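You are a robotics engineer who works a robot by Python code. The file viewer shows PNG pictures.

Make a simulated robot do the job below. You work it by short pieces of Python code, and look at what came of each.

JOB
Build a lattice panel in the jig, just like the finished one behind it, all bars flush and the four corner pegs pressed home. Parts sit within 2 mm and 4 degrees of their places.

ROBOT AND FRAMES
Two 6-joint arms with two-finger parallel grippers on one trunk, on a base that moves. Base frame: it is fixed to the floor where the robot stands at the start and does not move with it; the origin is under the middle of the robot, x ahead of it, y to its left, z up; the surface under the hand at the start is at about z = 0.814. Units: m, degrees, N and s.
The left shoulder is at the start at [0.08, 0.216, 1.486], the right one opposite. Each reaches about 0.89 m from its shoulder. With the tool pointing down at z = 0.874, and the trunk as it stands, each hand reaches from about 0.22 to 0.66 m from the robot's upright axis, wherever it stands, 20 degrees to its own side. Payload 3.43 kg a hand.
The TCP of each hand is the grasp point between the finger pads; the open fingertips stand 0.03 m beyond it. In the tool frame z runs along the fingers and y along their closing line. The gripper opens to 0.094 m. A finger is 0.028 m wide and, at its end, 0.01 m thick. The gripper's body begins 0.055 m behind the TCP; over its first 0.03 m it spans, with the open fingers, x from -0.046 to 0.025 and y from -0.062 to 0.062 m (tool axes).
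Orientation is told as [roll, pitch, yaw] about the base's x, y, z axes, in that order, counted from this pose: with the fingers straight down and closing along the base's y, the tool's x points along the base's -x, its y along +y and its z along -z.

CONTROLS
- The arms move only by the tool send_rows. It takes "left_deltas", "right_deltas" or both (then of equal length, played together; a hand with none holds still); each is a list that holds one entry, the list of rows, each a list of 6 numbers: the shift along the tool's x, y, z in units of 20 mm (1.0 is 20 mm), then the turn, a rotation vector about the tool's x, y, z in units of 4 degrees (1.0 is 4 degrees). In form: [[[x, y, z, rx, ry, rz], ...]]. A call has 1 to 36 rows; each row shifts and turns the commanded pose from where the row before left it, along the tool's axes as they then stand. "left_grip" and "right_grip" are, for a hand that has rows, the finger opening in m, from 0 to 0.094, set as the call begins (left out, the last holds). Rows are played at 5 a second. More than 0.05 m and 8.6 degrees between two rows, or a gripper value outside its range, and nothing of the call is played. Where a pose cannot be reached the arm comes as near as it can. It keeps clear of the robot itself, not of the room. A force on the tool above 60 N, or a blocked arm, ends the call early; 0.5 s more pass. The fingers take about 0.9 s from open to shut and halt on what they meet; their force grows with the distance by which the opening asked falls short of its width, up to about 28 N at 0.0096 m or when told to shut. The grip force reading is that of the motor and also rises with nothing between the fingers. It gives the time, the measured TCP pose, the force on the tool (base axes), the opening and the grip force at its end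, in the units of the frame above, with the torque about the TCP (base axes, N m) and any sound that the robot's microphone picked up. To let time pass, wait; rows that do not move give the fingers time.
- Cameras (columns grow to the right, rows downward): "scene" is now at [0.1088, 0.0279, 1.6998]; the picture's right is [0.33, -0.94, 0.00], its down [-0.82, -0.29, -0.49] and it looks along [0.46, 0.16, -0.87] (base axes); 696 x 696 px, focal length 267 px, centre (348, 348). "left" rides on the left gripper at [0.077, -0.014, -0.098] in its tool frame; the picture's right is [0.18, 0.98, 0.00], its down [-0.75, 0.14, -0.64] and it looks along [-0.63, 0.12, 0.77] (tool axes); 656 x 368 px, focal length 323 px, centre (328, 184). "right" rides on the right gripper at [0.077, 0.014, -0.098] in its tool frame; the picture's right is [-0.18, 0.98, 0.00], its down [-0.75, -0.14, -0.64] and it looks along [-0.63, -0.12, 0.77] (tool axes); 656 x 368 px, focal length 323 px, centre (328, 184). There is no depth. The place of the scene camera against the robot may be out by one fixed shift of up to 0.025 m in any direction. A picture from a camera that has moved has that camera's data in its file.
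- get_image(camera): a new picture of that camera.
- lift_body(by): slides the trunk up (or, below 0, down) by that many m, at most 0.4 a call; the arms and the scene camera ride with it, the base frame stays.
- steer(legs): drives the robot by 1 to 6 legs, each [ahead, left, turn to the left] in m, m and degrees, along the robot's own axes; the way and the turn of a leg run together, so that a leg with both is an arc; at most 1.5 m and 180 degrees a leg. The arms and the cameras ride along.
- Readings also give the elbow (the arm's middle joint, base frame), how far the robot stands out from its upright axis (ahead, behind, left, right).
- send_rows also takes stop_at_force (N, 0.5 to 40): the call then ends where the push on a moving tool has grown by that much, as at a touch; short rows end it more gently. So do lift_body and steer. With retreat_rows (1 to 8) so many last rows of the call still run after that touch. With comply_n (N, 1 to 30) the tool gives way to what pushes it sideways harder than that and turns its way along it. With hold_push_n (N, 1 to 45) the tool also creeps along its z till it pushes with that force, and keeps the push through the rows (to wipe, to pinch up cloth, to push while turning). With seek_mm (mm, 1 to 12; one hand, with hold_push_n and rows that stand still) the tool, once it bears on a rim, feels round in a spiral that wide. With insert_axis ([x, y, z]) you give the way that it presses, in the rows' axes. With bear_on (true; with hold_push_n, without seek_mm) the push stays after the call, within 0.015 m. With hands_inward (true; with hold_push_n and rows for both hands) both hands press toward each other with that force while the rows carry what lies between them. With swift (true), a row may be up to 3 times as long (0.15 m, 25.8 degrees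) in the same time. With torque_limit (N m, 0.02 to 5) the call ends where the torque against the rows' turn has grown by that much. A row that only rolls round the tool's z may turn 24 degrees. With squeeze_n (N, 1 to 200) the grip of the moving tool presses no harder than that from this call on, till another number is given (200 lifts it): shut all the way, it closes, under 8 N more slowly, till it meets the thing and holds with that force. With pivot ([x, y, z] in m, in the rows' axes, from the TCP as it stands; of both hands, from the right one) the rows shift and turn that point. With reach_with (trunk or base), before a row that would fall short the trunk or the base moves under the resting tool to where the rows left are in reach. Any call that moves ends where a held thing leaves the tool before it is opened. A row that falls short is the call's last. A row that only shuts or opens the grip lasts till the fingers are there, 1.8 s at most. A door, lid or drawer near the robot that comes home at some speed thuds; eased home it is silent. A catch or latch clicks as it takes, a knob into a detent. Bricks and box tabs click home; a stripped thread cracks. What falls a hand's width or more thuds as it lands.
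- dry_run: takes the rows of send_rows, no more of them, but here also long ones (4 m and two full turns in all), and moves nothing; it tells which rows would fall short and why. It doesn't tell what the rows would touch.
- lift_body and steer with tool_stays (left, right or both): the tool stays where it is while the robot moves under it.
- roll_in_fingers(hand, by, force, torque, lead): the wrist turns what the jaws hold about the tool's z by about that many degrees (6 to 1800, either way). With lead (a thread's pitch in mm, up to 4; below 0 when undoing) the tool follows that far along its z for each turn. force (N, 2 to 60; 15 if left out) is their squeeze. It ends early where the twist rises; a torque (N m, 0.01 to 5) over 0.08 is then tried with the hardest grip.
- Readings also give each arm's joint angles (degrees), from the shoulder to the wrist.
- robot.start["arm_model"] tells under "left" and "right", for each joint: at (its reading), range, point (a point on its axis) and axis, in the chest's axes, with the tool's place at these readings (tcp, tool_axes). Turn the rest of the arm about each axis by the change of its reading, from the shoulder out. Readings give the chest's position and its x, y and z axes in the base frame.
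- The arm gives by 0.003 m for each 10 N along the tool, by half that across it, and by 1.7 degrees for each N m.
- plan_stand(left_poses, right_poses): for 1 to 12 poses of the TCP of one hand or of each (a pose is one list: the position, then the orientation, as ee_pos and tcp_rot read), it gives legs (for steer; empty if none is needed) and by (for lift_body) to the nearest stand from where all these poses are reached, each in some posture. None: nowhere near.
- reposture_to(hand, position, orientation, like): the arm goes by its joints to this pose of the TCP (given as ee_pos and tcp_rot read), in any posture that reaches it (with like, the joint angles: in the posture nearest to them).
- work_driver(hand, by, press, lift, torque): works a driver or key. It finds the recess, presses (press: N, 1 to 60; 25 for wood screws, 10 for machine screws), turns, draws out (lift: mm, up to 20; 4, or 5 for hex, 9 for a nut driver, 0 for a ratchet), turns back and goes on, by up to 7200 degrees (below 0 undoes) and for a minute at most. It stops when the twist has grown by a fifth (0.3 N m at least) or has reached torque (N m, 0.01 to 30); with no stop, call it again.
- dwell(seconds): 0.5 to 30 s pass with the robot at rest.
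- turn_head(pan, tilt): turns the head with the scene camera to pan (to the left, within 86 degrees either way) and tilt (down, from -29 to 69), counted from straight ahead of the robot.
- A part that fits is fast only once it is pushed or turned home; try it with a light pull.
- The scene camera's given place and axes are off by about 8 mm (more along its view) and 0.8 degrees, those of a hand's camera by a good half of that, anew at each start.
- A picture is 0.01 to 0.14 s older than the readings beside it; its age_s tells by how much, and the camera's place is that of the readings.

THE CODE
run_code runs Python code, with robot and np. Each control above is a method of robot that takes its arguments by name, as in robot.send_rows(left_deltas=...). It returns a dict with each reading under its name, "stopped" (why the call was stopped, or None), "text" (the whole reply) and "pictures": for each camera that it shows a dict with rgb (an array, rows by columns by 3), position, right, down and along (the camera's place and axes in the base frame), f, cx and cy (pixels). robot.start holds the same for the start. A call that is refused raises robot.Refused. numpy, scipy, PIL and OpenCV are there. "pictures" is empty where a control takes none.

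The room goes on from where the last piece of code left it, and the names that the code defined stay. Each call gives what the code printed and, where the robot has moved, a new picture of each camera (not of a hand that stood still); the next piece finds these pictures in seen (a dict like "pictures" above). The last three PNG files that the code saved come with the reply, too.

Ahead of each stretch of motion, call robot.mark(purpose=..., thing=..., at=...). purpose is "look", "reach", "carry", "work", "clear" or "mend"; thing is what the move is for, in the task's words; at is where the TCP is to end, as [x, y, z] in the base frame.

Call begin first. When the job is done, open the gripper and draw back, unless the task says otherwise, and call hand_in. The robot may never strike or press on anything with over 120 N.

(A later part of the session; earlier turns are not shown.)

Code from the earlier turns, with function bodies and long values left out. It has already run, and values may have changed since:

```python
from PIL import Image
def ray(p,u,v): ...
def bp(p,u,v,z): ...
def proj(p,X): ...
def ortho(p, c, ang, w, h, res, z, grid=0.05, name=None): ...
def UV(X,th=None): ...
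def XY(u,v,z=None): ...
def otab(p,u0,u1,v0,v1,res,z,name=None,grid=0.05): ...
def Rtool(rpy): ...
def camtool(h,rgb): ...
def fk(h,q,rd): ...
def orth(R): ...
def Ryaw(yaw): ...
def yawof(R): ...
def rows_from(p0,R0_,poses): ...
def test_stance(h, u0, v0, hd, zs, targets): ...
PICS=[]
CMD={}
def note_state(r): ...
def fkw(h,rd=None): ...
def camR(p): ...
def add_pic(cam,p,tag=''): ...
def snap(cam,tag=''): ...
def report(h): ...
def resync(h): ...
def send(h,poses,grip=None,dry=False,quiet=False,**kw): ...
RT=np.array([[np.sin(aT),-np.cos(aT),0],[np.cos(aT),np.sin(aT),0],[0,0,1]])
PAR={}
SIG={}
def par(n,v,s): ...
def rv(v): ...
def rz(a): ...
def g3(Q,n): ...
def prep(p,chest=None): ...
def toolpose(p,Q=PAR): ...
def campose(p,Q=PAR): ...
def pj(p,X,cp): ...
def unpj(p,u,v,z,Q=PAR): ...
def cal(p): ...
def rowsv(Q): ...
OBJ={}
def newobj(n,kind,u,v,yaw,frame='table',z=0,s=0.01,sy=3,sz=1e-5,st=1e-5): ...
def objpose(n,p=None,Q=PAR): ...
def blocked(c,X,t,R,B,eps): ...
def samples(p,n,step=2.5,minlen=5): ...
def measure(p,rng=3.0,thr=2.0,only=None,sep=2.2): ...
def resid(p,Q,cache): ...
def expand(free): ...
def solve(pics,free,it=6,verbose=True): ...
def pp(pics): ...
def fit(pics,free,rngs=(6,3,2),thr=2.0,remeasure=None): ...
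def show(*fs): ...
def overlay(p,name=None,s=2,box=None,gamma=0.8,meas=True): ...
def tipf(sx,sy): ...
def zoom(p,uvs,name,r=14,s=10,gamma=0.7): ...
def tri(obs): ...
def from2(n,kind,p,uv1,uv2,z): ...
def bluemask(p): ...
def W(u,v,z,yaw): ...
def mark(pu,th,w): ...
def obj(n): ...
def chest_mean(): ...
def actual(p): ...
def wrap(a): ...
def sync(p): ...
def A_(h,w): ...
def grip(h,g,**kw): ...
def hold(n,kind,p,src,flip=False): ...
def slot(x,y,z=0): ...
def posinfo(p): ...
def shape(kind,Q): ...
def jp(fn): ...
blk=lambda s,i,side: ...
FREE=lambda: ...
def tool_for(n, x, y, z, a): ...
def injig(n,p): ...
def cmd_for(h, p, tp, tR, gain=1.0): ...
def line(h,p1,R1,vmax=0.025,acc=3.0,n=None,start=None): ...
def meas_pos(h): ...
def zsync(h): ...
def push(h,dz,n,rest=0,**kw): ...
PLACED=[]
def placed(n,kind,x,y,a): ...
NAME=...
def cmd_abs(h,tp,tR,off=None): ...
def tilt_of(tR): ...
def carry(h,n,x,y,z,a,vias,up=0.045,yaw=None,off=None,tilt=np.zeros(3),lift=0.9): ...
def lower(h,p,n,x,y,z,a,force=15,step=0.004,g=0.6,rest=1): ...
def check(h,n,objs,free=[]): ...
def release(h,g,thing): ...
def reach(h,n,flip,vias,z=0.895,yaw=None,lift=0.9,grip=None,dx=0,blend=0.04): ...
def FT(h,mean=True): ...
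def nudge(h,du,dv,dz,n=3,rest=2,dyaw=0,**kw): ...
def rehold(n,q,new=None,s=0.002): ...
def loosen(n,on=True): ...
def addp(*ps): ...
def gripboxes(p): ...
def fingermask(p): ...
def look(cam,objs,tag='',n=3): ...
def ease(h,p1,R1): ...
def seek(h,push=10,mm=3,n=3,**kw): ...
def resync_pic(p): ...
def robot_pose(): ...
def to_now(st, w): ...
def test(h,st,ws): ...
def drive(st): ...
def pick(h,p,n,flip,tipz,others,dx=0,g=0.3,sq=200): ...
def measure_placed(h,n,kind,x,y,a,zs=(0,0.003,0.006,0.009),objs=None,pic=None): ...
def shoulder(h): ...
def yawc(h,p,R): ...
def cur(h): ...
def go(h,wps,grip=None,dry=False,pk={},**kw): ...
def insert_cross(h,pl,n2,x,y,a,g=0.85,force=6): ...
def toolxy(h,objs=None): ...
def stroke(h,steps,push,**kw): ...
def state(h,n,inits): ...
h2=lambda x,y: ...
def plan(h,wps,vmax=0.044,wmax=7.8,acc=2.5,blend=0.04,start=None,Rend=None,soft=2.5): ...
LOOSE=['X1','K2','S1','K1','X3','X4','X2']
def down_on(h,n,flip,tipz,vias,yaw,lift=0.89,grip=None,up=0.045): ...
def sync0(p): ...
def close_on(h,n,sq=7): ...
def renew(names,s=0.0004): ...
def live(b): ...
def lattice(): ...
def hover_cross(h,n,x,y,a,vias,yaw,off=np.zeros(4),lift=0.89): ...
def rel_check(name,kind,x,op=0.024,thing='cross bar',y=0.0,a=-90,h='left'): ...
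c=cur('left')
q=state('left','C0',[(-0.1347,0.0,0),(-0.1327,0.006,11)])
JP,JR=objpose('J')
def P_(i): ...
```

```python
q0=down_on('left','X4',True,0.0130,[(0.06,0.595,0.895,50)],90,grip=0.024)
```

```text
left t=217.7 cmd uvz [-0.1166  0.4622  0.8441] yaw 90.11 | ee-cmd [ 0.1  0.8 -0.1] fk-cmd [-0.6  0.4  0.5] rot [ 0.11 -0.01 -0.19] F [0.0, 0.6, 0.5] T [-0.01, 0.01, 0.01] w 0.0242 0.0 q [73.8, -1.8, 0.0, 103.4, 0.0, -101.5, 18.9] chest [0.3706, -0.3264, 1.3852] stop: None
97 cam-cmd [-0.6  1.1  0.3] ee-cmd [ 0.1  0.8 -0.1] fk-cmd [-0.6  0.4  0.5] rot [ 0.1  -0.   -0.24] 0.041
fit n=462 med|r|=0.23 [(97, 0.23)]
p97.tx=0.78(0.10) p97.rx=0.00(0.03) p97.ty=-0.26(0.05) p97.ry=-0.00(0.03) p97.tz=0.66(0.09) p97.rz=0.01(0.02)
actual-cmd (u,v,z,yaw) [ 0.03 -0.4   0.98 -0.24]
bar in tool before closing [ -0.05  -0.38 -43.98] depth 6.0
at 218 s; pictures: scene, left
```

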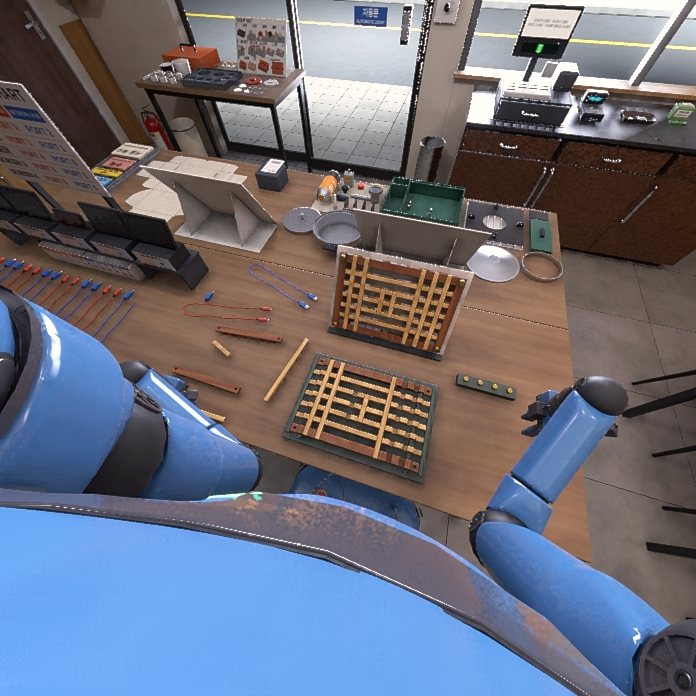

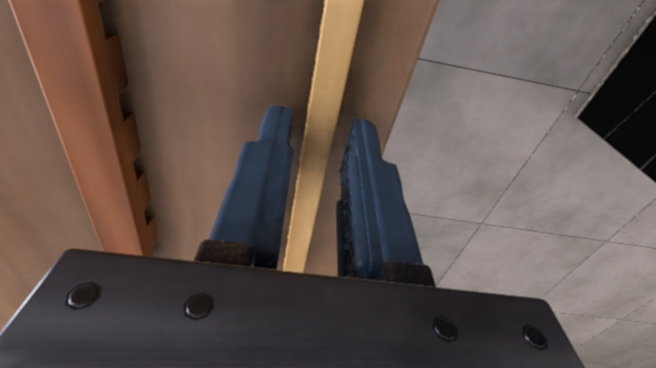

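```python
def close_on(h,n,sq=7,dz=0):
    if dz:
        c,R=CMD[h];p=(c+[0,0,dz],R);send(h,[p]*6,grip=0.0,squeeze_n=sq)
    else: grip(h,0.0,squeeze_n=sq)
    LOOSE.remove(n)
    q=look(h,LOOSE+['J']+PLACED,'grip '+n);fit([q],pp([q]),rngs=(3,2));q['objs']=[n]+q['objs']
    hold('h'+n,OBJ[n]['kind'],q,n);SIG['h'+n+'.x']=0.0003;SIG['h'+n+'.c']=np.radians(1)
    fit([q],pp([q])+['h'+n+'.'],rngs=(4,2));show(*pp([q]),'h'+n+'.');addp(q)
    return q
q=close_on('left','X4',dz=-0.0007)
```

```text
left t=220.3 cmd uvz [-0.1166  0.4622  0.8434] yaw 90.11 | ee-cmd [-0.3  1.2  0.2] fk-cmd [-1.1  0.2  0.1] rot [ 0.   -0.01 -0.19] F [0.3, -0.2, -0.1] T [0.01, 0.0, 0.0] w 0.0113 9.3 q [73.9, -1.8, 0.0, 103.2, 0.0, -101.4, 18.8] chest [0.3707, -0.3263, 1.3852] stop: None
fit n=341 med|r|=0.21 [(98, 0.21)]
held hX4 [ -0.91  -0.2  -42.91] -179.77 [ 0.01 -0.1   0.  ]
fit n=434 med|r|=0.17 [(98, 0.17)]
p98.tx=0.16(0.14) p98.rx=-0.00(0.03) p98.ty=0.42(0.11) p98.ry=0.00(0.03) p98.tz=0.42(0.18) p98.rz=0.02(0.03)
hX4.x=-0.91(0.30) hX4.y=-0.02(0.17) hX4.z=-42.70(0.37) hX4.a=179.98(0.08) hX4.b=-0.12(0.20) hX4.c=-0.36(0.52)
at 220 s; pictures: scene, left
```

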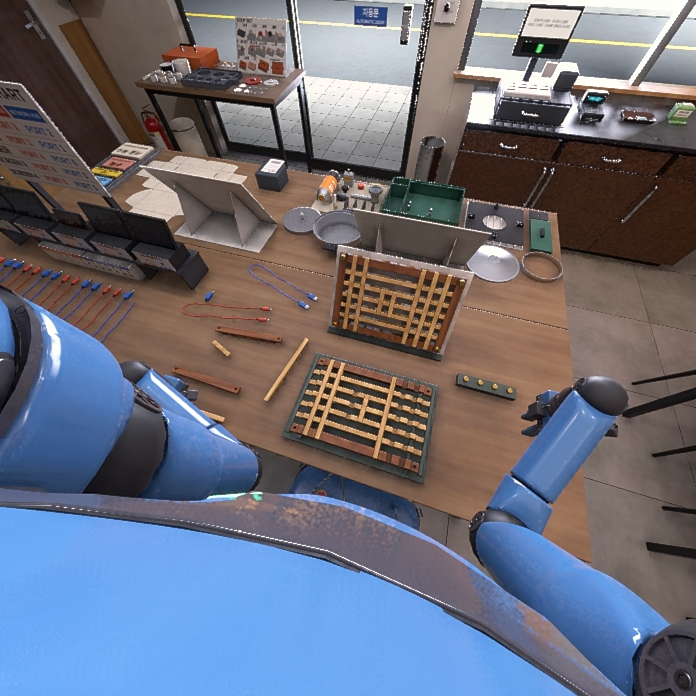

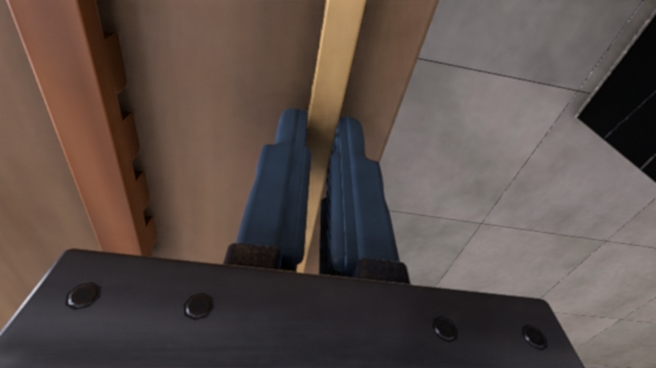

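```python
pl,n2=hover_cross('left','hX4',0.0986,-0.0001,-90,[(0.06,0.595,0.897,48),(0.28,0.61,0.897,10)],0,off=np.array([-0.0005,-0.0005,0.0007,0]));lattice();show(live('C4')+'.')
```

```text
left t=225.0 cmd uvz [0.4768 0.6057 0.8814] yaw -0.55 | ee-cmd [ 1.3 -0.2  2.3] fk-cmd [0.8 0.  1.5] rot [ 0.   -0.25 -0.06] F [-0.5, -0.1, -0.1] T [0.0, 0.06, -0.01] w 0.0113 9.4 q [-43.6, 3.1, 0.0, 104.8, -0.2, -107.6, 45.7] chest [0.3708, -0.3266, 1.3852] stop: None
99 cam-cmd [0.9 1.9 2.1] ee-cmd [ 1.3 -0.2  2.3] fk-cmd [0.8 0.  1.5] rot [ 0.07 -0.29  0.01] 0.047
fit n=3148 med|r|=0.27 [(99, 0.27)]
p99.tx=0.53(0.05) p99.rx=-0.05(0.02) p99.ty=-0.06(0.10) p99.ry=-0.11(0.02) p99.tz=-0.39(0.04) p99.rz=-0.03(0.02)
hX4_99.x=-0.91(0.20) hX4_99.y=0.03(0.27) hX4_99.z=-42.66(0.20) hX4_99.a=180.06(0.10) hX4_99.b=-0.17(0.29) hX4_99.c=-0.33(0.81)
hX4_99 in jig: x,y,z mm [99.64  1.51 25.76] yaw -89.93 roll -0.20 pitch 0.20
actual-cmd (u,v,z,yaw) [ 0.5   0.92  1.42 -0.02]
long bars dx [ 0.1   0.1   0.21  0.38  0.33  0.23 -0.01] dy [ 0.3  -0.07 -0.02  0.09  0.09  0.14 -0.35] a [ 0.   -0.01 -0.08 -0.07 -0.09 -0.09  0.04]
C4~87.x=64.30(0.08) C4~87.y=0.30(0.40) C4~87.a=89.97(0.08)
at 225 s; pictures: scene, left
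```

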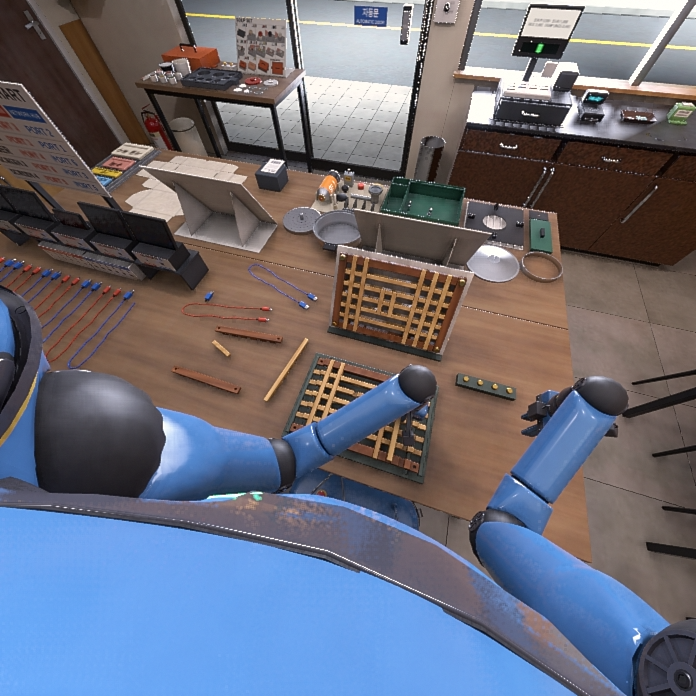

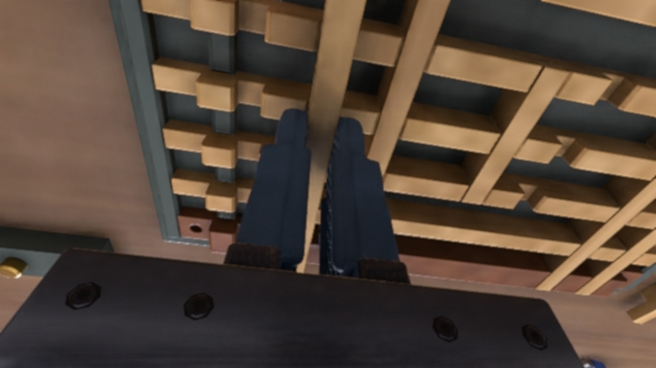

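```python
q,n3=insert_cross('left',pl,n2,0.0993,0.00005,-90.05,g=0.8)
```

```text
left t=227.1 cmd uvz [0.4766 0.6046 0.8632] yaw -0.65 | ee-cmd [-0.2  0.   0.9] fk-cmd [-1.1  0.4  0.5] rot [ 0.   -0.33  0.12] F [2.5, -0.7, -0.4] T [0.03, -0.14, 0.01] w 0.0114 9.3 q [-43.8, 2.2, 0.0, 102.4, -0.2, -104.4, 46.0] chest [0.3712, -0.3267, 1.3851] stop: None
F,T [ 1.4   2.19 -0.4 ] [ 0.14 -0.01  0.01]
100 cam-cmd [-0.3  0.1  0.8] ee-cmd [-0.2  0.   0.9] fk-cmd [-1.1  0.4  0.5] rot [ 0.06 -0.33  0.13] 0.039
fit n=3178 med|r|=0.29 [(100, 0.29)]
p100.tx=0.61(0.02) p100.rx=0.09(0.02) p100.ty=-0.00(0.02) p100.ry=-0.14(0.01) p100.tz=-0.00(0.02) p100.rz=-0.03(0.01)
hX4_99_100.x=-0.91(0.50) hX4_99_100.y=0.07(0.29) hX4_99_100.z=-42.42(0.46) hX4_99_100.a=180.05(0.13) hX4_99_100.b=-0.25(0.83) hX4_99_100.c=-0.24(0.86)
hX4_99_100 in jig: x,y,z mm [98.98 -1.06  7.03] yaw -89.92 roll -0.17 pitch 0.13
tips at 19.4
at 227 s; pictures: scene, left
```

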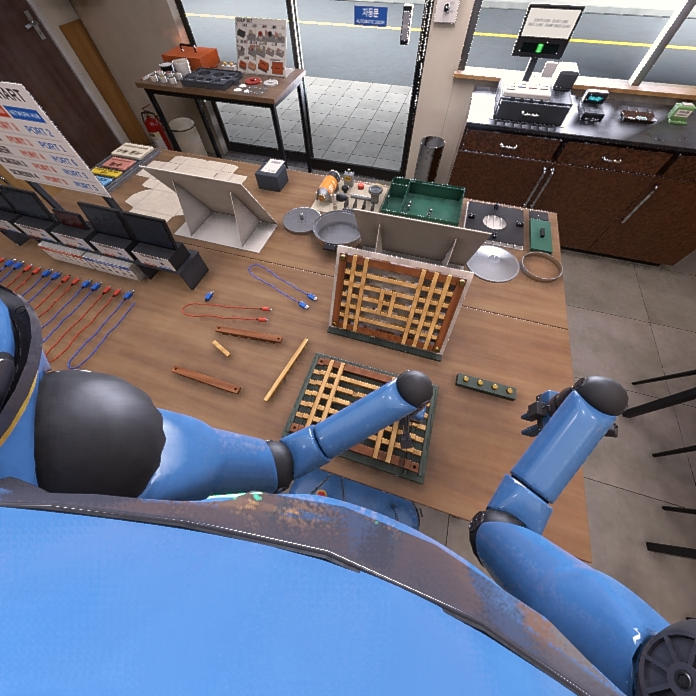

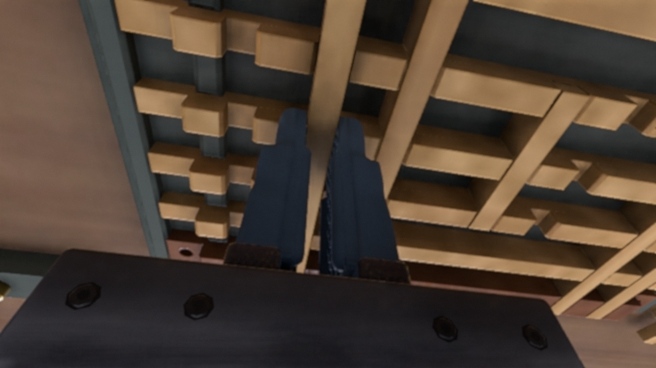

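```python
def rel_check(name,kind,x,op=0.024,thing='cross bar',y=0.0,a=-90,h='left',d=None):
    if d is None: release(h,op,thing)
    else:
        c=cur(h);mark('clear',thing,(c[0],c[1],c[2]+0.05));c,R=CMD[h];p=(c+RT.T@np.array(d)*1e-3,R);send(h,[p]*3,grip=op,quiet=True)
    placed(name,kind,x,y,a);loosen(name,True)
    q=look(h,['J']+PLACED,'rel '+name);fit([q],pp([q])+[name+'.'],rngs=(5,3,2));show(name+'.')
    Image.fromarray(q['rgb']).resize((1312,736),Image.LANCZOS).save('a.png');return q
q=rel_check('C5','cross',0.0993,d=(0.25,0.4,0))
```

```text
fit n=3213 med|r|=0.25 [(101, 0.25)]
C5.x=99.33(0.52) C5.y=0.00(0.60) C5.z=0.11(1.07) C5.a=-90.05(0.09) C5.b=0.10(1.01) C5.c=-0.30(1.48)
at 228 s; pictures: scene, left, a.png
```

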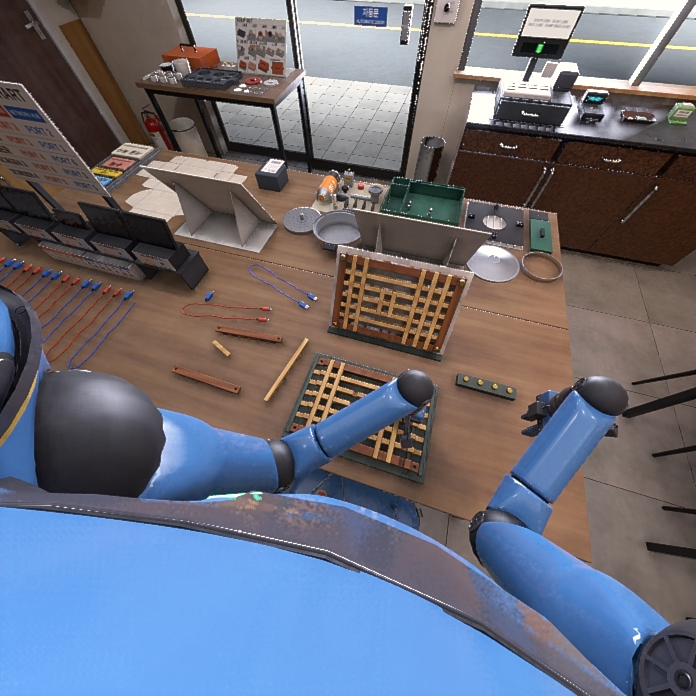

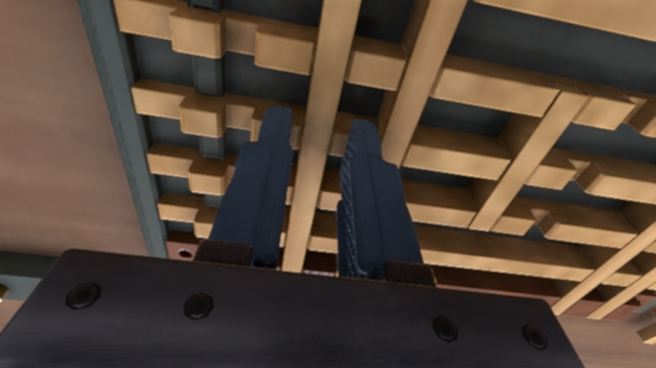

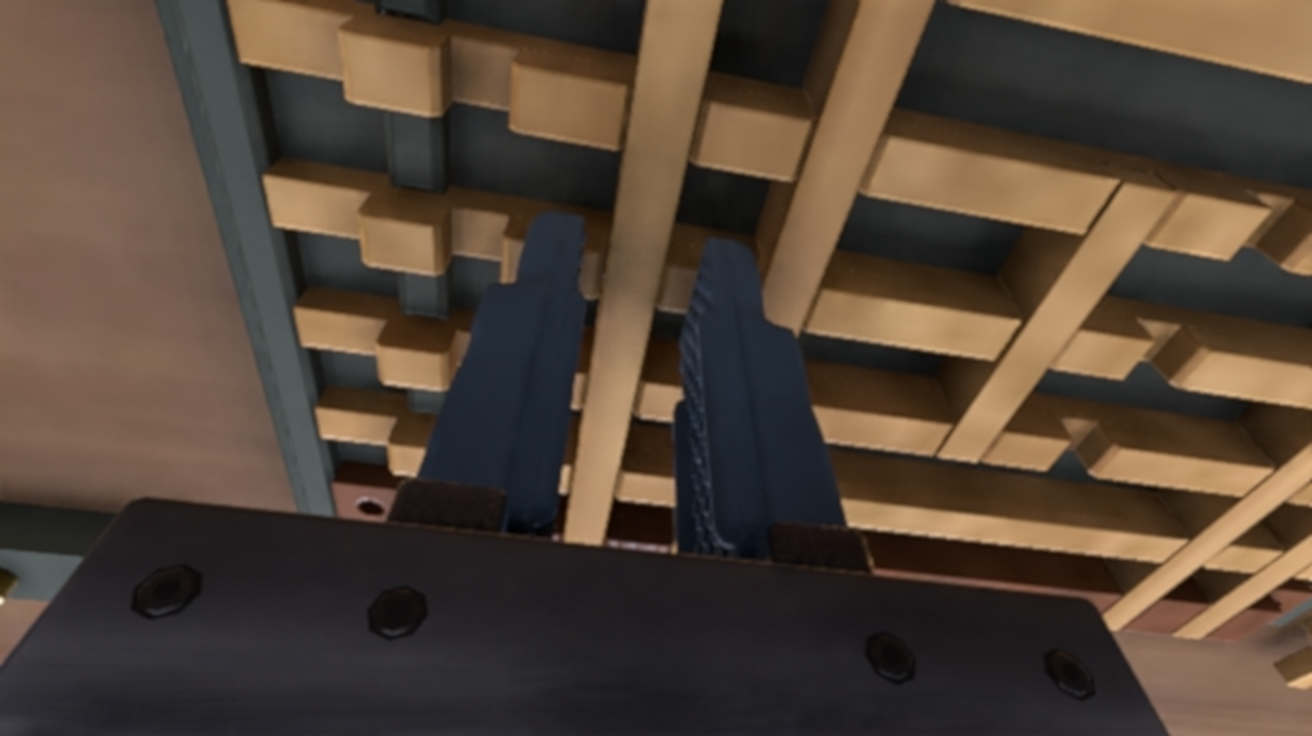

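```python
loosen('C5',False)
q0=down_on('left','X2',False,0.0125,[],-10)
```

```text
left t=231.5 cmd uvz [0.1124 0.6656 0.8436] yaw -10.08 | ee-cmd [-1.6  0.4  1.1] fk-cmd [-1.7  0.4  0.8] rot [ 0.04 -0.23  0.09] F [0.1, -0.2, 0.0] T [0.02, 0.02, 0.0] w 0.0244 0.1 q [20.0, -4.3, 0.0, 106.0, 0.1, -101.5, -27.2] chest [0.3706, -0.3263, 1.3852] stop: None
102 cam-cmd [-2.5  1.8  1.1] ee-cmd [-1.6  0.4  1.1] fk-cmd [-1.7  0.4  0.8] rot [ 0.14 -0.24  0.08] 0.039
fit n=1306 med|r|=0.41 [(102, 0.41)]
p102.tx=0.46(0.04) p102.rx=-0.08(0.02) p102.ty=0.30(0.03) p102.ry=0.06(0.01) p102.tz=0.45(0.04) p102.rz=-0.01(0.01)
actual-cmd (u,v,z,yaw) [-0.7  -1.21  1.38  0.07]
bar in tool before closing [  1.19  -0.6  -43.89] depth 6.1
at 231 s; pictures: scene, left
```

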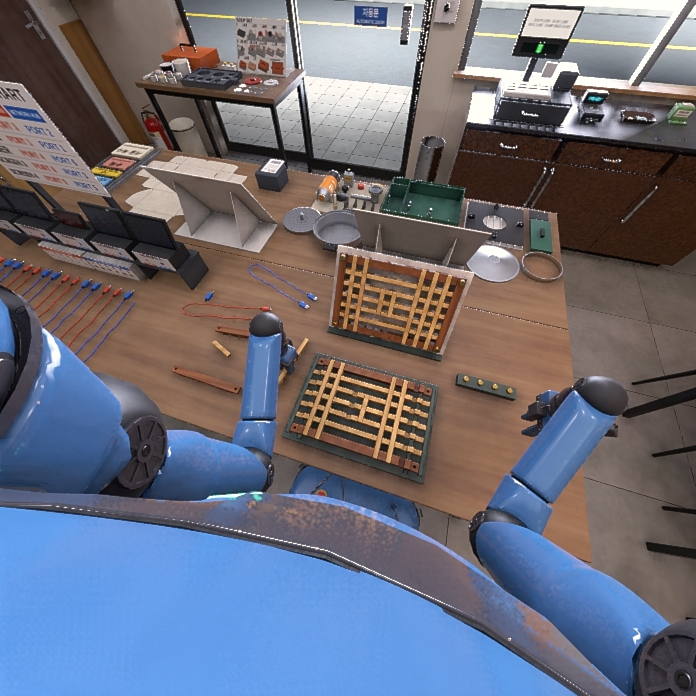

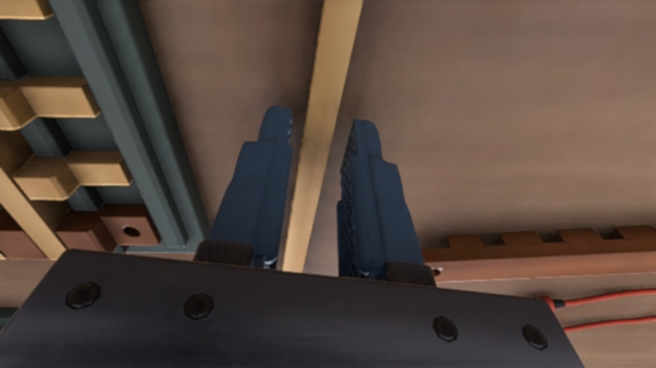

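```python
q=close_on('left','X2',dz=-0.0007)
```

```text
left t=233.8 cmd uvz [0.1124 0.6656 0.8429] yaw -10.08 | ee-cmd [0.4 0.3 0.9] fk-cmd [-2.   0.1  0.5] rot [-0.01 -0.15  0.09] F [-1.0, -0.4, 1.4] T [0.0, 0.02, -0.01] w 0.0112 6.5 q [20.0, -4.3, 0.0, 105.8, 0.1, -101.4, -27.2] chest [0.3705, -0.3266, 1.3852] stop: None
fit n=1243 med|r|=0.40 [(103, 0.4)]
held hX2 [  1.12   0.1  -42.83] -0.11 [-0.16  0.17  0.  ]
fit n=1332 med|r|=0.37 [(103, 0.37)]
p103.tx=0.81(0.05) p103.rx=0.01(0.02) p103.ty=-0.20(0.03) p103.ry=0.18(0.02) p103.tz=0.28(0.04) p103.rz=-0.09(0.02)
hX2.x=1.12(0.30) hX2.y=-0.00(0.17) hX2.z=-42.70(0.37) hX2.a=0.02(0.08) hX2.b=0.19(0.20) hX2.c=0.17(0.52)
at 234 s; pictures: scene, left
```

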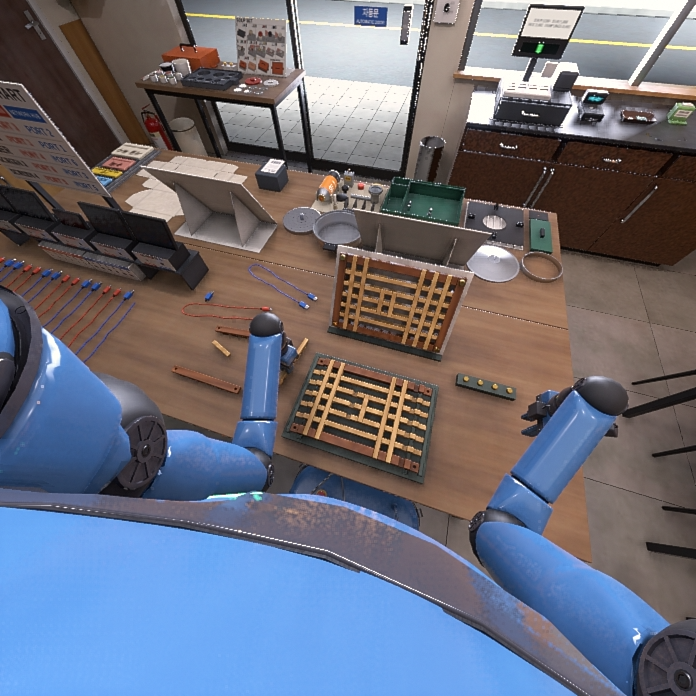

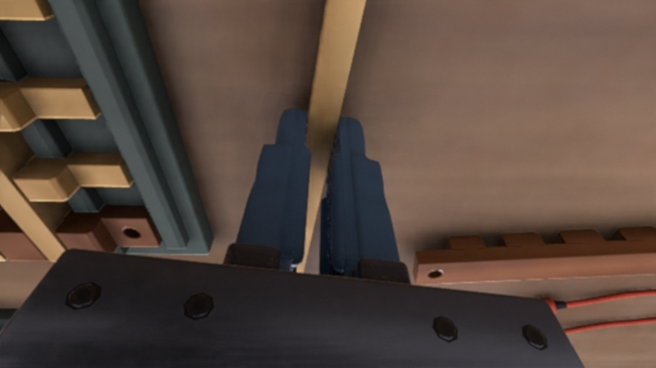

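```python
pl,n2=hover_cross('left','hX2',0.1343,0.0,90,[],0,off=np.array([0.0003,0.0003,0.0012,0]),lift=0.897);lattice();show(live('C5')+'.')
```

```text
left t=237.5 cmd uvz [0.5117 0.6026 0.8809] yaw -0.59 | ee-cmd [-1.   0.5  1.5] fk-cmd [-1.4  0.1  1.6] rot [-0.04 -0.18 -0.03] F [0.8, -0.8, -0.3] T [-0.01, 0.0, 0.02] w 0.0112 6.9 q [-47.6, 6.5, 0.0, 100.6, -0.2, -106.8, 49.7] chest [0.3708, -0.3265, 1.3852] stop: None
104 cam-cmd [-1.   0.   2.7] ee-cmd [-1.   0.5  1.5] fk-cmd [-1.4  0.1  1.6] rot [-0.02 -0.22 -0.03] 0.032
fit n=2734 med|r|=0.21 [(104, 0.21)]
p104.tx=0.44(0.05) p104.rx=-0.03(0.03) p104.ty=-0.32(0.06) p104.ry=-0.05(0.02) p104.tz=-0.17(0.06) p104.rz=-0.01(0.02)
hX2_104.x=1.12(0.20) hX2_104.y=0.04(0.27) hX2_104.z=-42.61(0.20) hX2_104.a=-0.01(0.10) hX2_104.b=0.29(0.29) hX2_104.c=0.69(0.82)
hX2_104 in jig: x,y,z mm [133.94  -1.63  25.45] yaw 89.93 roll 0.56 pitch -0.08
actual-cmd (u,v,z,yaw) [-0.13 -1.46  1.55 -0.04]
long bars dx [ 0.1   0.11  0.15  0.7   0.38  0.44 -0.46] dy [ 0.3  -0.2  -0.13  0.06  0.01  0.11 -0.45] a [ 0.   -0.07 -0.12 -0.09 -0.14 -0.14 -0.06]
C5.x=99.43(0.09) C5.y=-0.00(0.60) C5.a=-90.05(0.10)
at 238 s; pictures: scene, left
```

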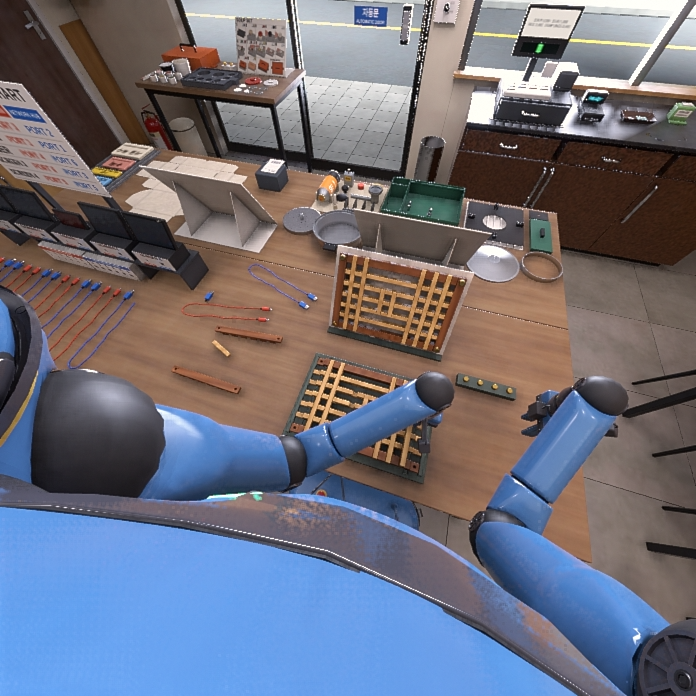

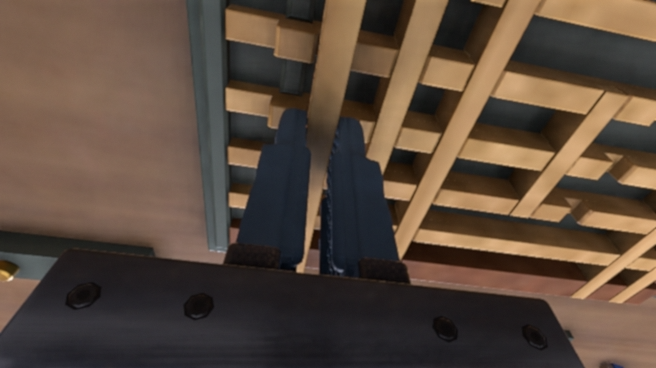

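```python
q,n3=insert_cross('left',pl,n2,0.13445,0.0,89.9,g=0.78)
```

```text
left t=239.1 cmd uvz [0.5122 0.6039 0.863 ] yaw -0.62 | ee-cmd [-1.5 -0.1  1.3] fk-cmd [-1.8 -0.1  1.6] rot [-0.15 -0.14 -0.03] F [-0.6, 0.3, 0.4] T [0.02, -0.02, -0.02] w 0.0112 7.5 q [-47.5, 6.3, 0.0, 97.6, -0.1, -103.7, 49.6] chest [0.3706, -0.3264, 1.3852] stop: None
F,T [-0.46 -0.49  0.4 ] [ 0.02  0.01 -0.02]
105 cam-cmd [-1.5 -0.1  1.3] ee-cmd [-1.5 -0.1  1.3] fk-cmd [-1.8 -0.1  1.6] rot [-0.06 -0.21 -0.01] 0.039
fit n=2702 med|r|=0.19 [(105, 0.19)]
p105.tx=0.58(0.02) p105.rx=-0.01(0.02) p105.ty=0.11(0.02) p105.ry=-0.09(0.01) p105.tz=0.01(0.03) p105.rz=-0.02(0.01)
hX2_104_105.x=1.12(0.50) hX2_104_105.y=0.09(0.29) hX2_104_105.z=-42.36(0.46) hX2_104_105.a=-0.04(0.13) hX2_104_105.b=0.52(0.83) hX2_104_105.c=0.48(0.87)
hX2_104_105 in jig: x,y,z mm [134.64  -0.4    7.72] yaw 89.88 roll 0.38 pitch 0.22
tips at 20.1
at 239 s; pictures: scene, left
```

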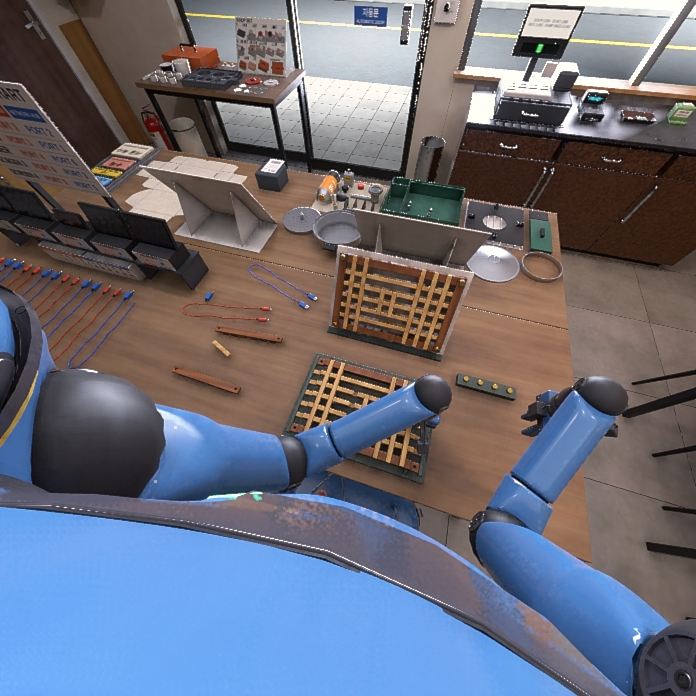

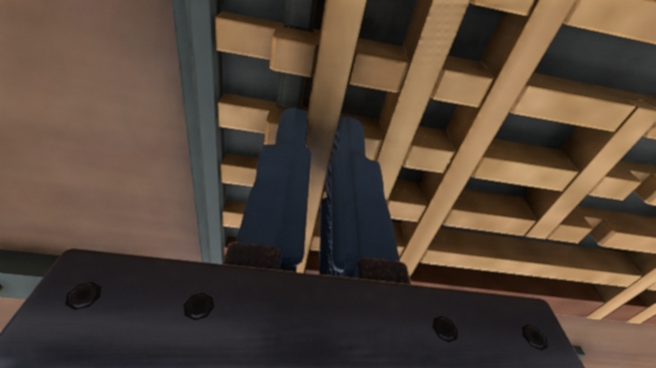

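```python
q=rel_check('C6','cross',0.1344,a=90)
```

```text
fit n=2746 med|r|=0.21 [(106, 0.21)]
C6.x=134.41(0.52) C6.y=-0.00(0.60) C6.z=-0.02(1.10) C6.a=89.83(0.09) C6.b=0.20(0.98) C6.c=-0.02(1.48)
at 240 s; pictures: scene, left, a.png
```

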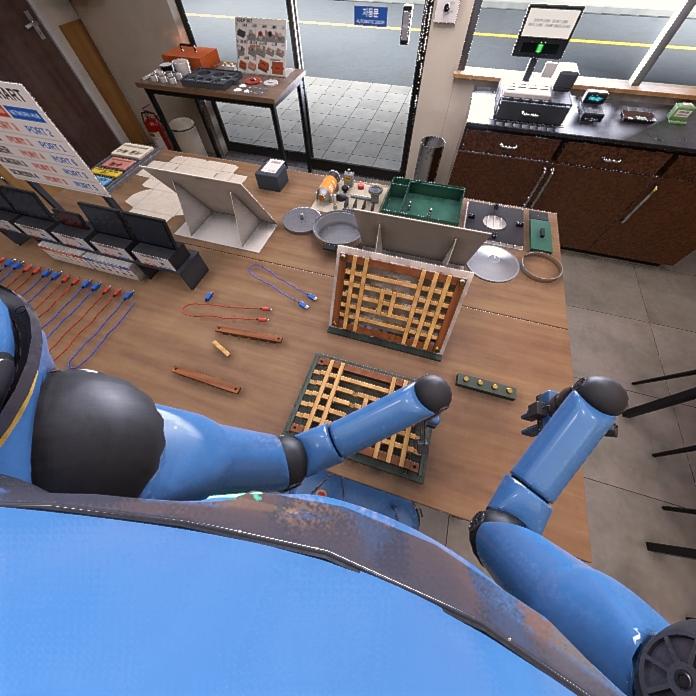

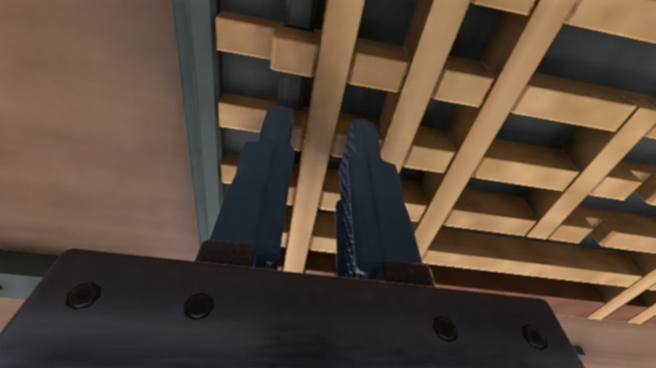

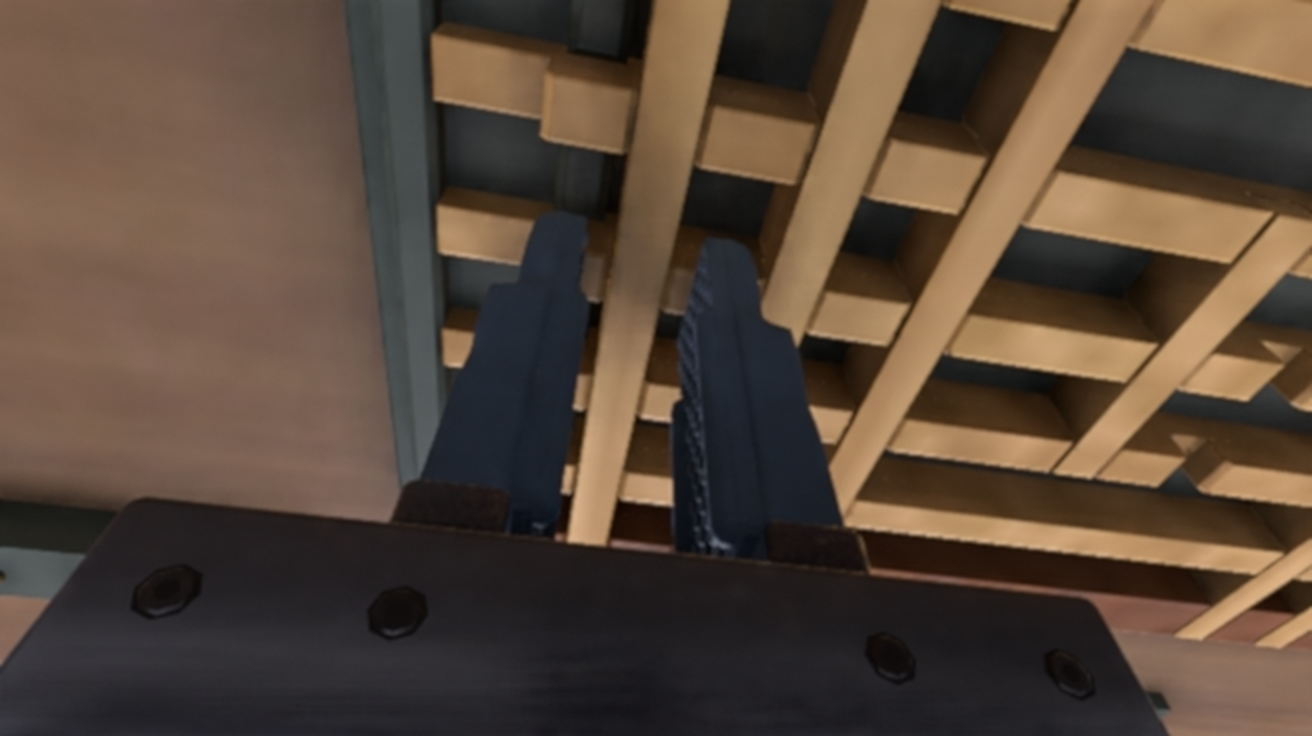

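```python
loosen('C6',False)
c=cur('left')
go('left',[(c[0],c[1],0.9,c[3]),(0.547,0.604,0.905,-0.6),(0.547,0.604,0.863,-0.6)],dry=True,pk=dict(blend=0.02))
t=obj('K1')[0]
go('left',[(c[0],c[1],0.895,c[3]),(0.15,0.68,0.895,55),(t[0],t[1],0.888,95),(t[0],t[1],0.843,95)],dry=True,pk=dict(blend=0.035))
print({k:round(v*1e3,2) for k,v in PAR.items() if k.split('.')[0] in('g','G','jig','d') or '.' not in k})
print(OBJ['K1'],OBJ['K2'],OBJ['S1'],NAME)
```

```text
8 rows every row is in reach
21 rows every row is in reach
{'zt': np.float64(801.1), 'w': np.float64(12.21), 'wd': np.float64(21.92), 'H': np.float64(20.08), 'L': np.float64(359.92), 'Lc': np.float64(238.04), 'ch': np.float64(1.54), 'cl': np.float64(0.29), 'pv': np.float64(34.99), 'fw': np.float64(27.31), 'fz': np.float64(28.95), 'fo': np.float64(0.79), 'n0': np.float64(-134.01), 'n1': np.float64(-99.01), 'n2': np.float64(-35.06), 'n3': np.float64(-0.01), 'n4': np.float64(63.99), 'n5': np.float64(98.99), 'n6': np.float64(134.07), 'jt': np.float64(12.15), 'jL': np.float64(400.15), 'jW': np.float64(277.79), 'bx': np.float64(149.01), 'bw': np.float64(11.63), 'bh': np.float64(8.06), 'jc': np.float64(0.67), 'bc': np.float64(1.97), 'sw': np.float64(10.25), 'sh': np.float64(6.79), 'sL': np.float64(247.08), 'bo': np.float64(12.04), 'sc': np.float64(1.52)}
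{'kind': 'dcross', 'frame': 'table'} {'kind': 'dcross', 'frame': 'table'} {'kind': 'short', 'frame': 'table'} {'dlong': 'long dark frame bar', 'plain': 'plain long bar', 'mid': 'long bar with middle notches', 'cross': 'cross bar', 'dcross': 'dark frame cross bar', 'short': 'short bar'}
at 240 s; pictures: scene
```

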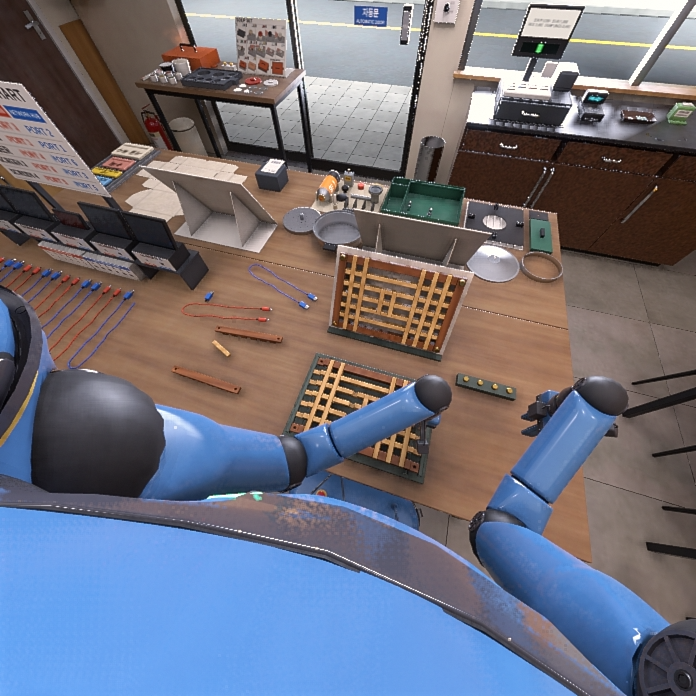

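```python
q0=down_on('left','K1',True,0.0118,[(0.15,0.68,0.895,55)],90,grip=0.034)
```

```text
left t=244.2 cmd uvz [-0.0667  0.747   0.8429] yaw 95.07 | ee-cmd [-2.1  0.1  1.3] fk-cmd [-1.4 -0.1  0.1] rot [-0.12 -0.16  0.05] F [0.6, 0.1, -0.8] T [0.01, 0.03, 0.01] w 0.0344 0.1 q [37.7, 20.7, 0.0, 73.9, 0.2, -94.6, 60.2] chest [0.3707, -0.3262, 1.3852] stop: None
107 cam-cmd [-2.   1.9  0.8] ee-cmd [-2.1  0.1  1.3] fk-cmd [-1.4 -0.1  0.1] rot [-0.07 -0.1   0.05] 0.04
fit n=477 med|r|=0.31 [(107, 0.31)]
p107.tx=-0.16(0.11) p107.rx=0.03(0.03) p107.ty=0.09(0.06) p107.ry=-0.01(0.03) p107.tz=0.01(0.10) p107.rz=-0.01(0.02)
actual-cmd (u,v,z,yaw) [-0.93 -1.39  0.6   0.04]
bar in tool before closing [ -0.96  -1.23 -42.4 ] depth 7.6
at 244 s; pictures: scene, left
```

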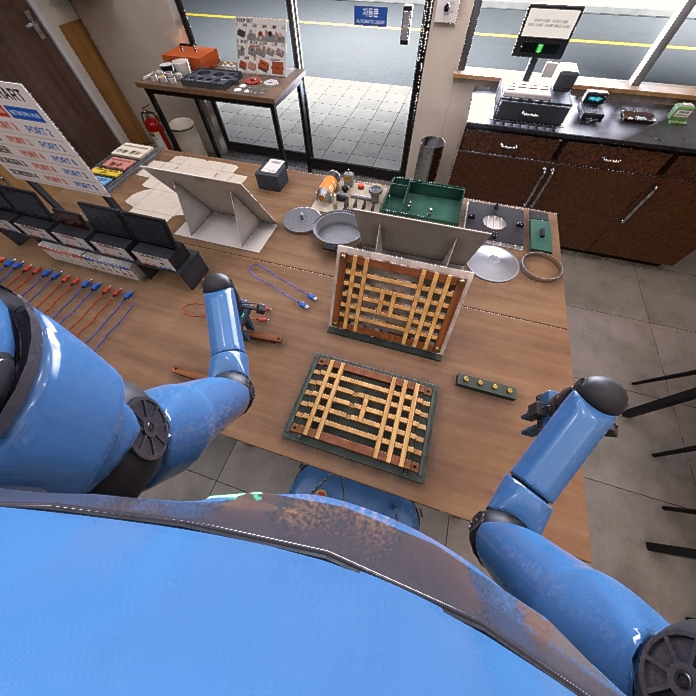

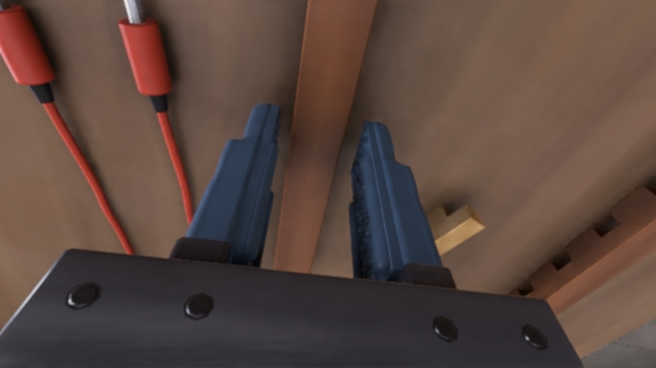

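```python
q=close_on('left','K1',sq=7.5)
```

```text
left t=246.0 cmd uvz [-0.0667  0.747   0.8429] yaw 95.07 | ee-cmd [-1.7 -0.2  1.4] fk-cmd [-0.9  0.3  1. ] rot [-0.12 -0.16  0.15] F [0.3, -0.5, -0.4] T [0.0, 0.02, -0.01] w 0.0217 5.9 q [37.7, 20.8, 0.0, 73.9, 0.2, -94.7, 60.3] chest [0.3708, -0.3262, 1.3852] stop: None
fit n=274 med|r|=0.29 [(108, 0.29)]
held hK1 [ -0.4   -0.76 -42.59] 179.96 [-0.04  0.09  0.  ]
fit n=404 med|r|=0.24 [(108, 0.24)]
p108.tx=0.37(0.13) p108.rx=0.03(0.03) p108.ty=0.26(0.14) p108.ry=-0.01(0.03) p108.tz=-0.30(0.15) p108.rz=0.01(0.03)
hK1.x=-0.40(0.30) hK1.y=-0.12(0.17) hK1.z=-43.20(0.33) hK1.a=179.93(0.09) hK1.b=0.15(0.19) hK1.c=-0.49(0.53)
at 246 s; pictures: scene, left
```

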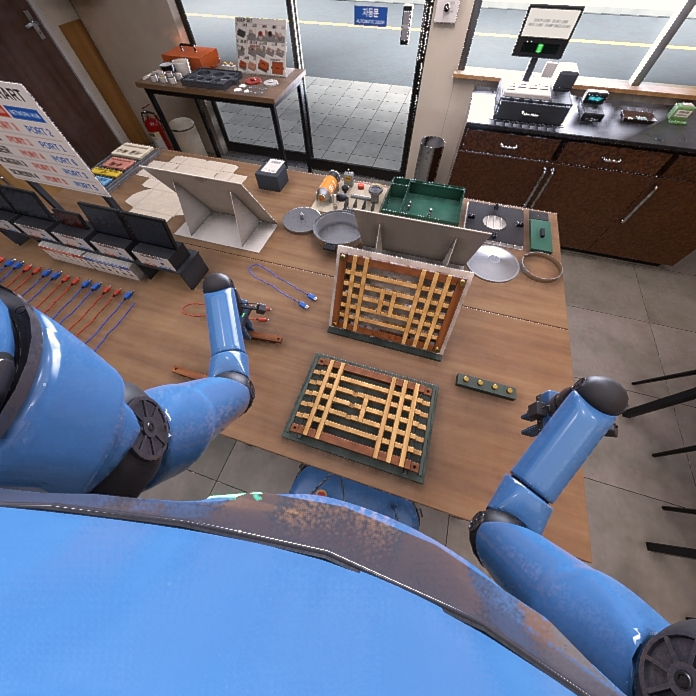

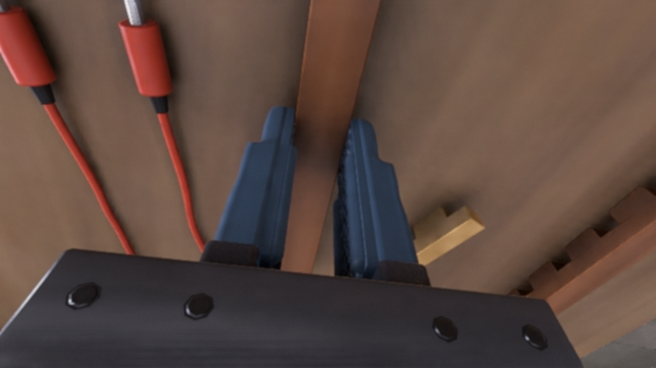

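```python
pl,n2=hover_cross('left','hK1',0.1694,0.0,-90,[(0.16,0.66,0.9,48)],0,off=np.array([0.0,-0.001,0.0014,0]),lift=0.895);lattice();show(live('C6')+'.')
```

```text
left t=250.9 cmd uvz [0.547  0.6053 0.8812] yaw -0.50 | ee-cmd [1.2 1.1 2.1] fk-cmd [-0.3  0.5  0.8] rot [-0.09 -0.17 -0.09] F [0.2, -0.4, -0.4] T [0.0, 0.01, 0.01] w 0.0217 6.0 q [-50.1, 11.3, 0.0, 94.3, 0.1, -105.5, 52.3] chest [0.3707, -0.3264, 1.3852] stop: None
109 cam-cmd [-1.1  0.9 -0. ] ee-cmd [1.2 1.1 2.1] fk-cmd [-0.3  0.5  0.8] rot [-0.07 -0.18 -0.06] 0.031
fit n=2205 med|r|=0.21 [(109, 0.21)]
p109.tx=0.57(0.05) p109.rx=-0.01(0.03) p109.ty=-0.20(0.07) p109.ry=-0.02(0.02) p109.tz=-0.20(0.10) p109.rz=-0.01(0.02)
hK1_109.x=-0.40(0.20) hK1_109.y=-0.05(0.08) hK1_109.z=-43.29(0.19) hK1_109.a=180.02(0.09) hK1_109.b=0.02(0.28) hK1_109.c=0.54(0.24)
hK1_109 in jig: x,y,z mm [169.32   1.19  24.36] yaw -89.98 roll 0.68 pitch 0.01
actual-cmd (u,v,z,yaw) [-0.1   0.08  0.85 -0.07]
long bars dx [ 0.1  -0.06 -0.08  1.28  0.04 -0.04 -0.39] dy [ 0.3  -0.22 -0.19  0.04 -0.05  0.03 -0.75] a [ 0.   -0.04 -0.04 -0.05 -0.13 -0.07 -0.07]
C6.x=134.07(0.09) C6.y=0.09(0.42) C6.a=89.94(0.11)
at 251 s; pictures: scene, left
```

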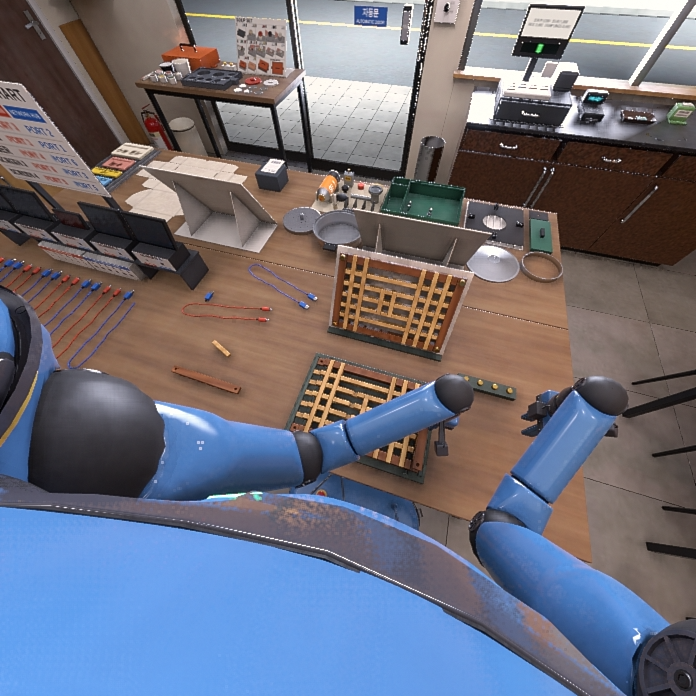

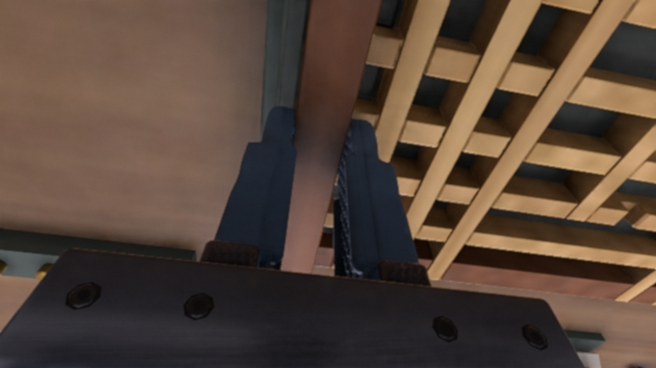

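```python
q,n3=insert_cross('left',pl,n2,0.1691,0.0,-90.05,g=0.35)
```

```text
left t=252.5 cmd uvz [0.547  0.6049 0.8638] yaw -0.53 | ee-cmd [-0.5  0.6  2.1] fk-cmd [-0.9 -0.3  1.6] rot [-0.2  -0.15 -0.09] F [-1.1, -1.6, 0.7] T [0.01, 0.04, 0.02] w 0.0217 5.4 q [-50.2, 10.9, 0.0, 91.8, 0.2, -102.6, 52.4] chest [0.3704, -0.3266, 1.3852] stop: None
F,T [ 1.21 -1.52  0.7 ] [-0.04  0.02  0.02]
110 cam-cmd [-0.7 -0.8  1.4] ee-cmd [-0.5  0.6  2.1] fk-cmd [-0.9 -0.3  1.6] rot [-0.19 -0.15 -0.12] 0.025
fit n=2065 med|r|=0.21 [(110, 0.21)]
p110.tx=0.34(0.03) p110.rx=-0.01(0.02) p110.ty=-0.20(0.03) p110.ry=-0.01(0.02) p110.tz=-0.31(0.05) p110.rz=0.02(0.01)
hK1_109_110.x=-0.41(0.50) hK1_109_110.y=-0.10(0.28) hK1_109_110.z=-43.57(0.44) hK1_109_110.a=179.97(0.17) hK1_109_110.b=0.19(0.84) hK1_109_110.c=0.95(0.91)
hK1_109_110 in jig: x,y,z mm [169.73  -0.36   7.18] yaw -90.09 roll 1.14 pitch 0.12
tips at 20.7
at 252 s; pictures: scene, left
```

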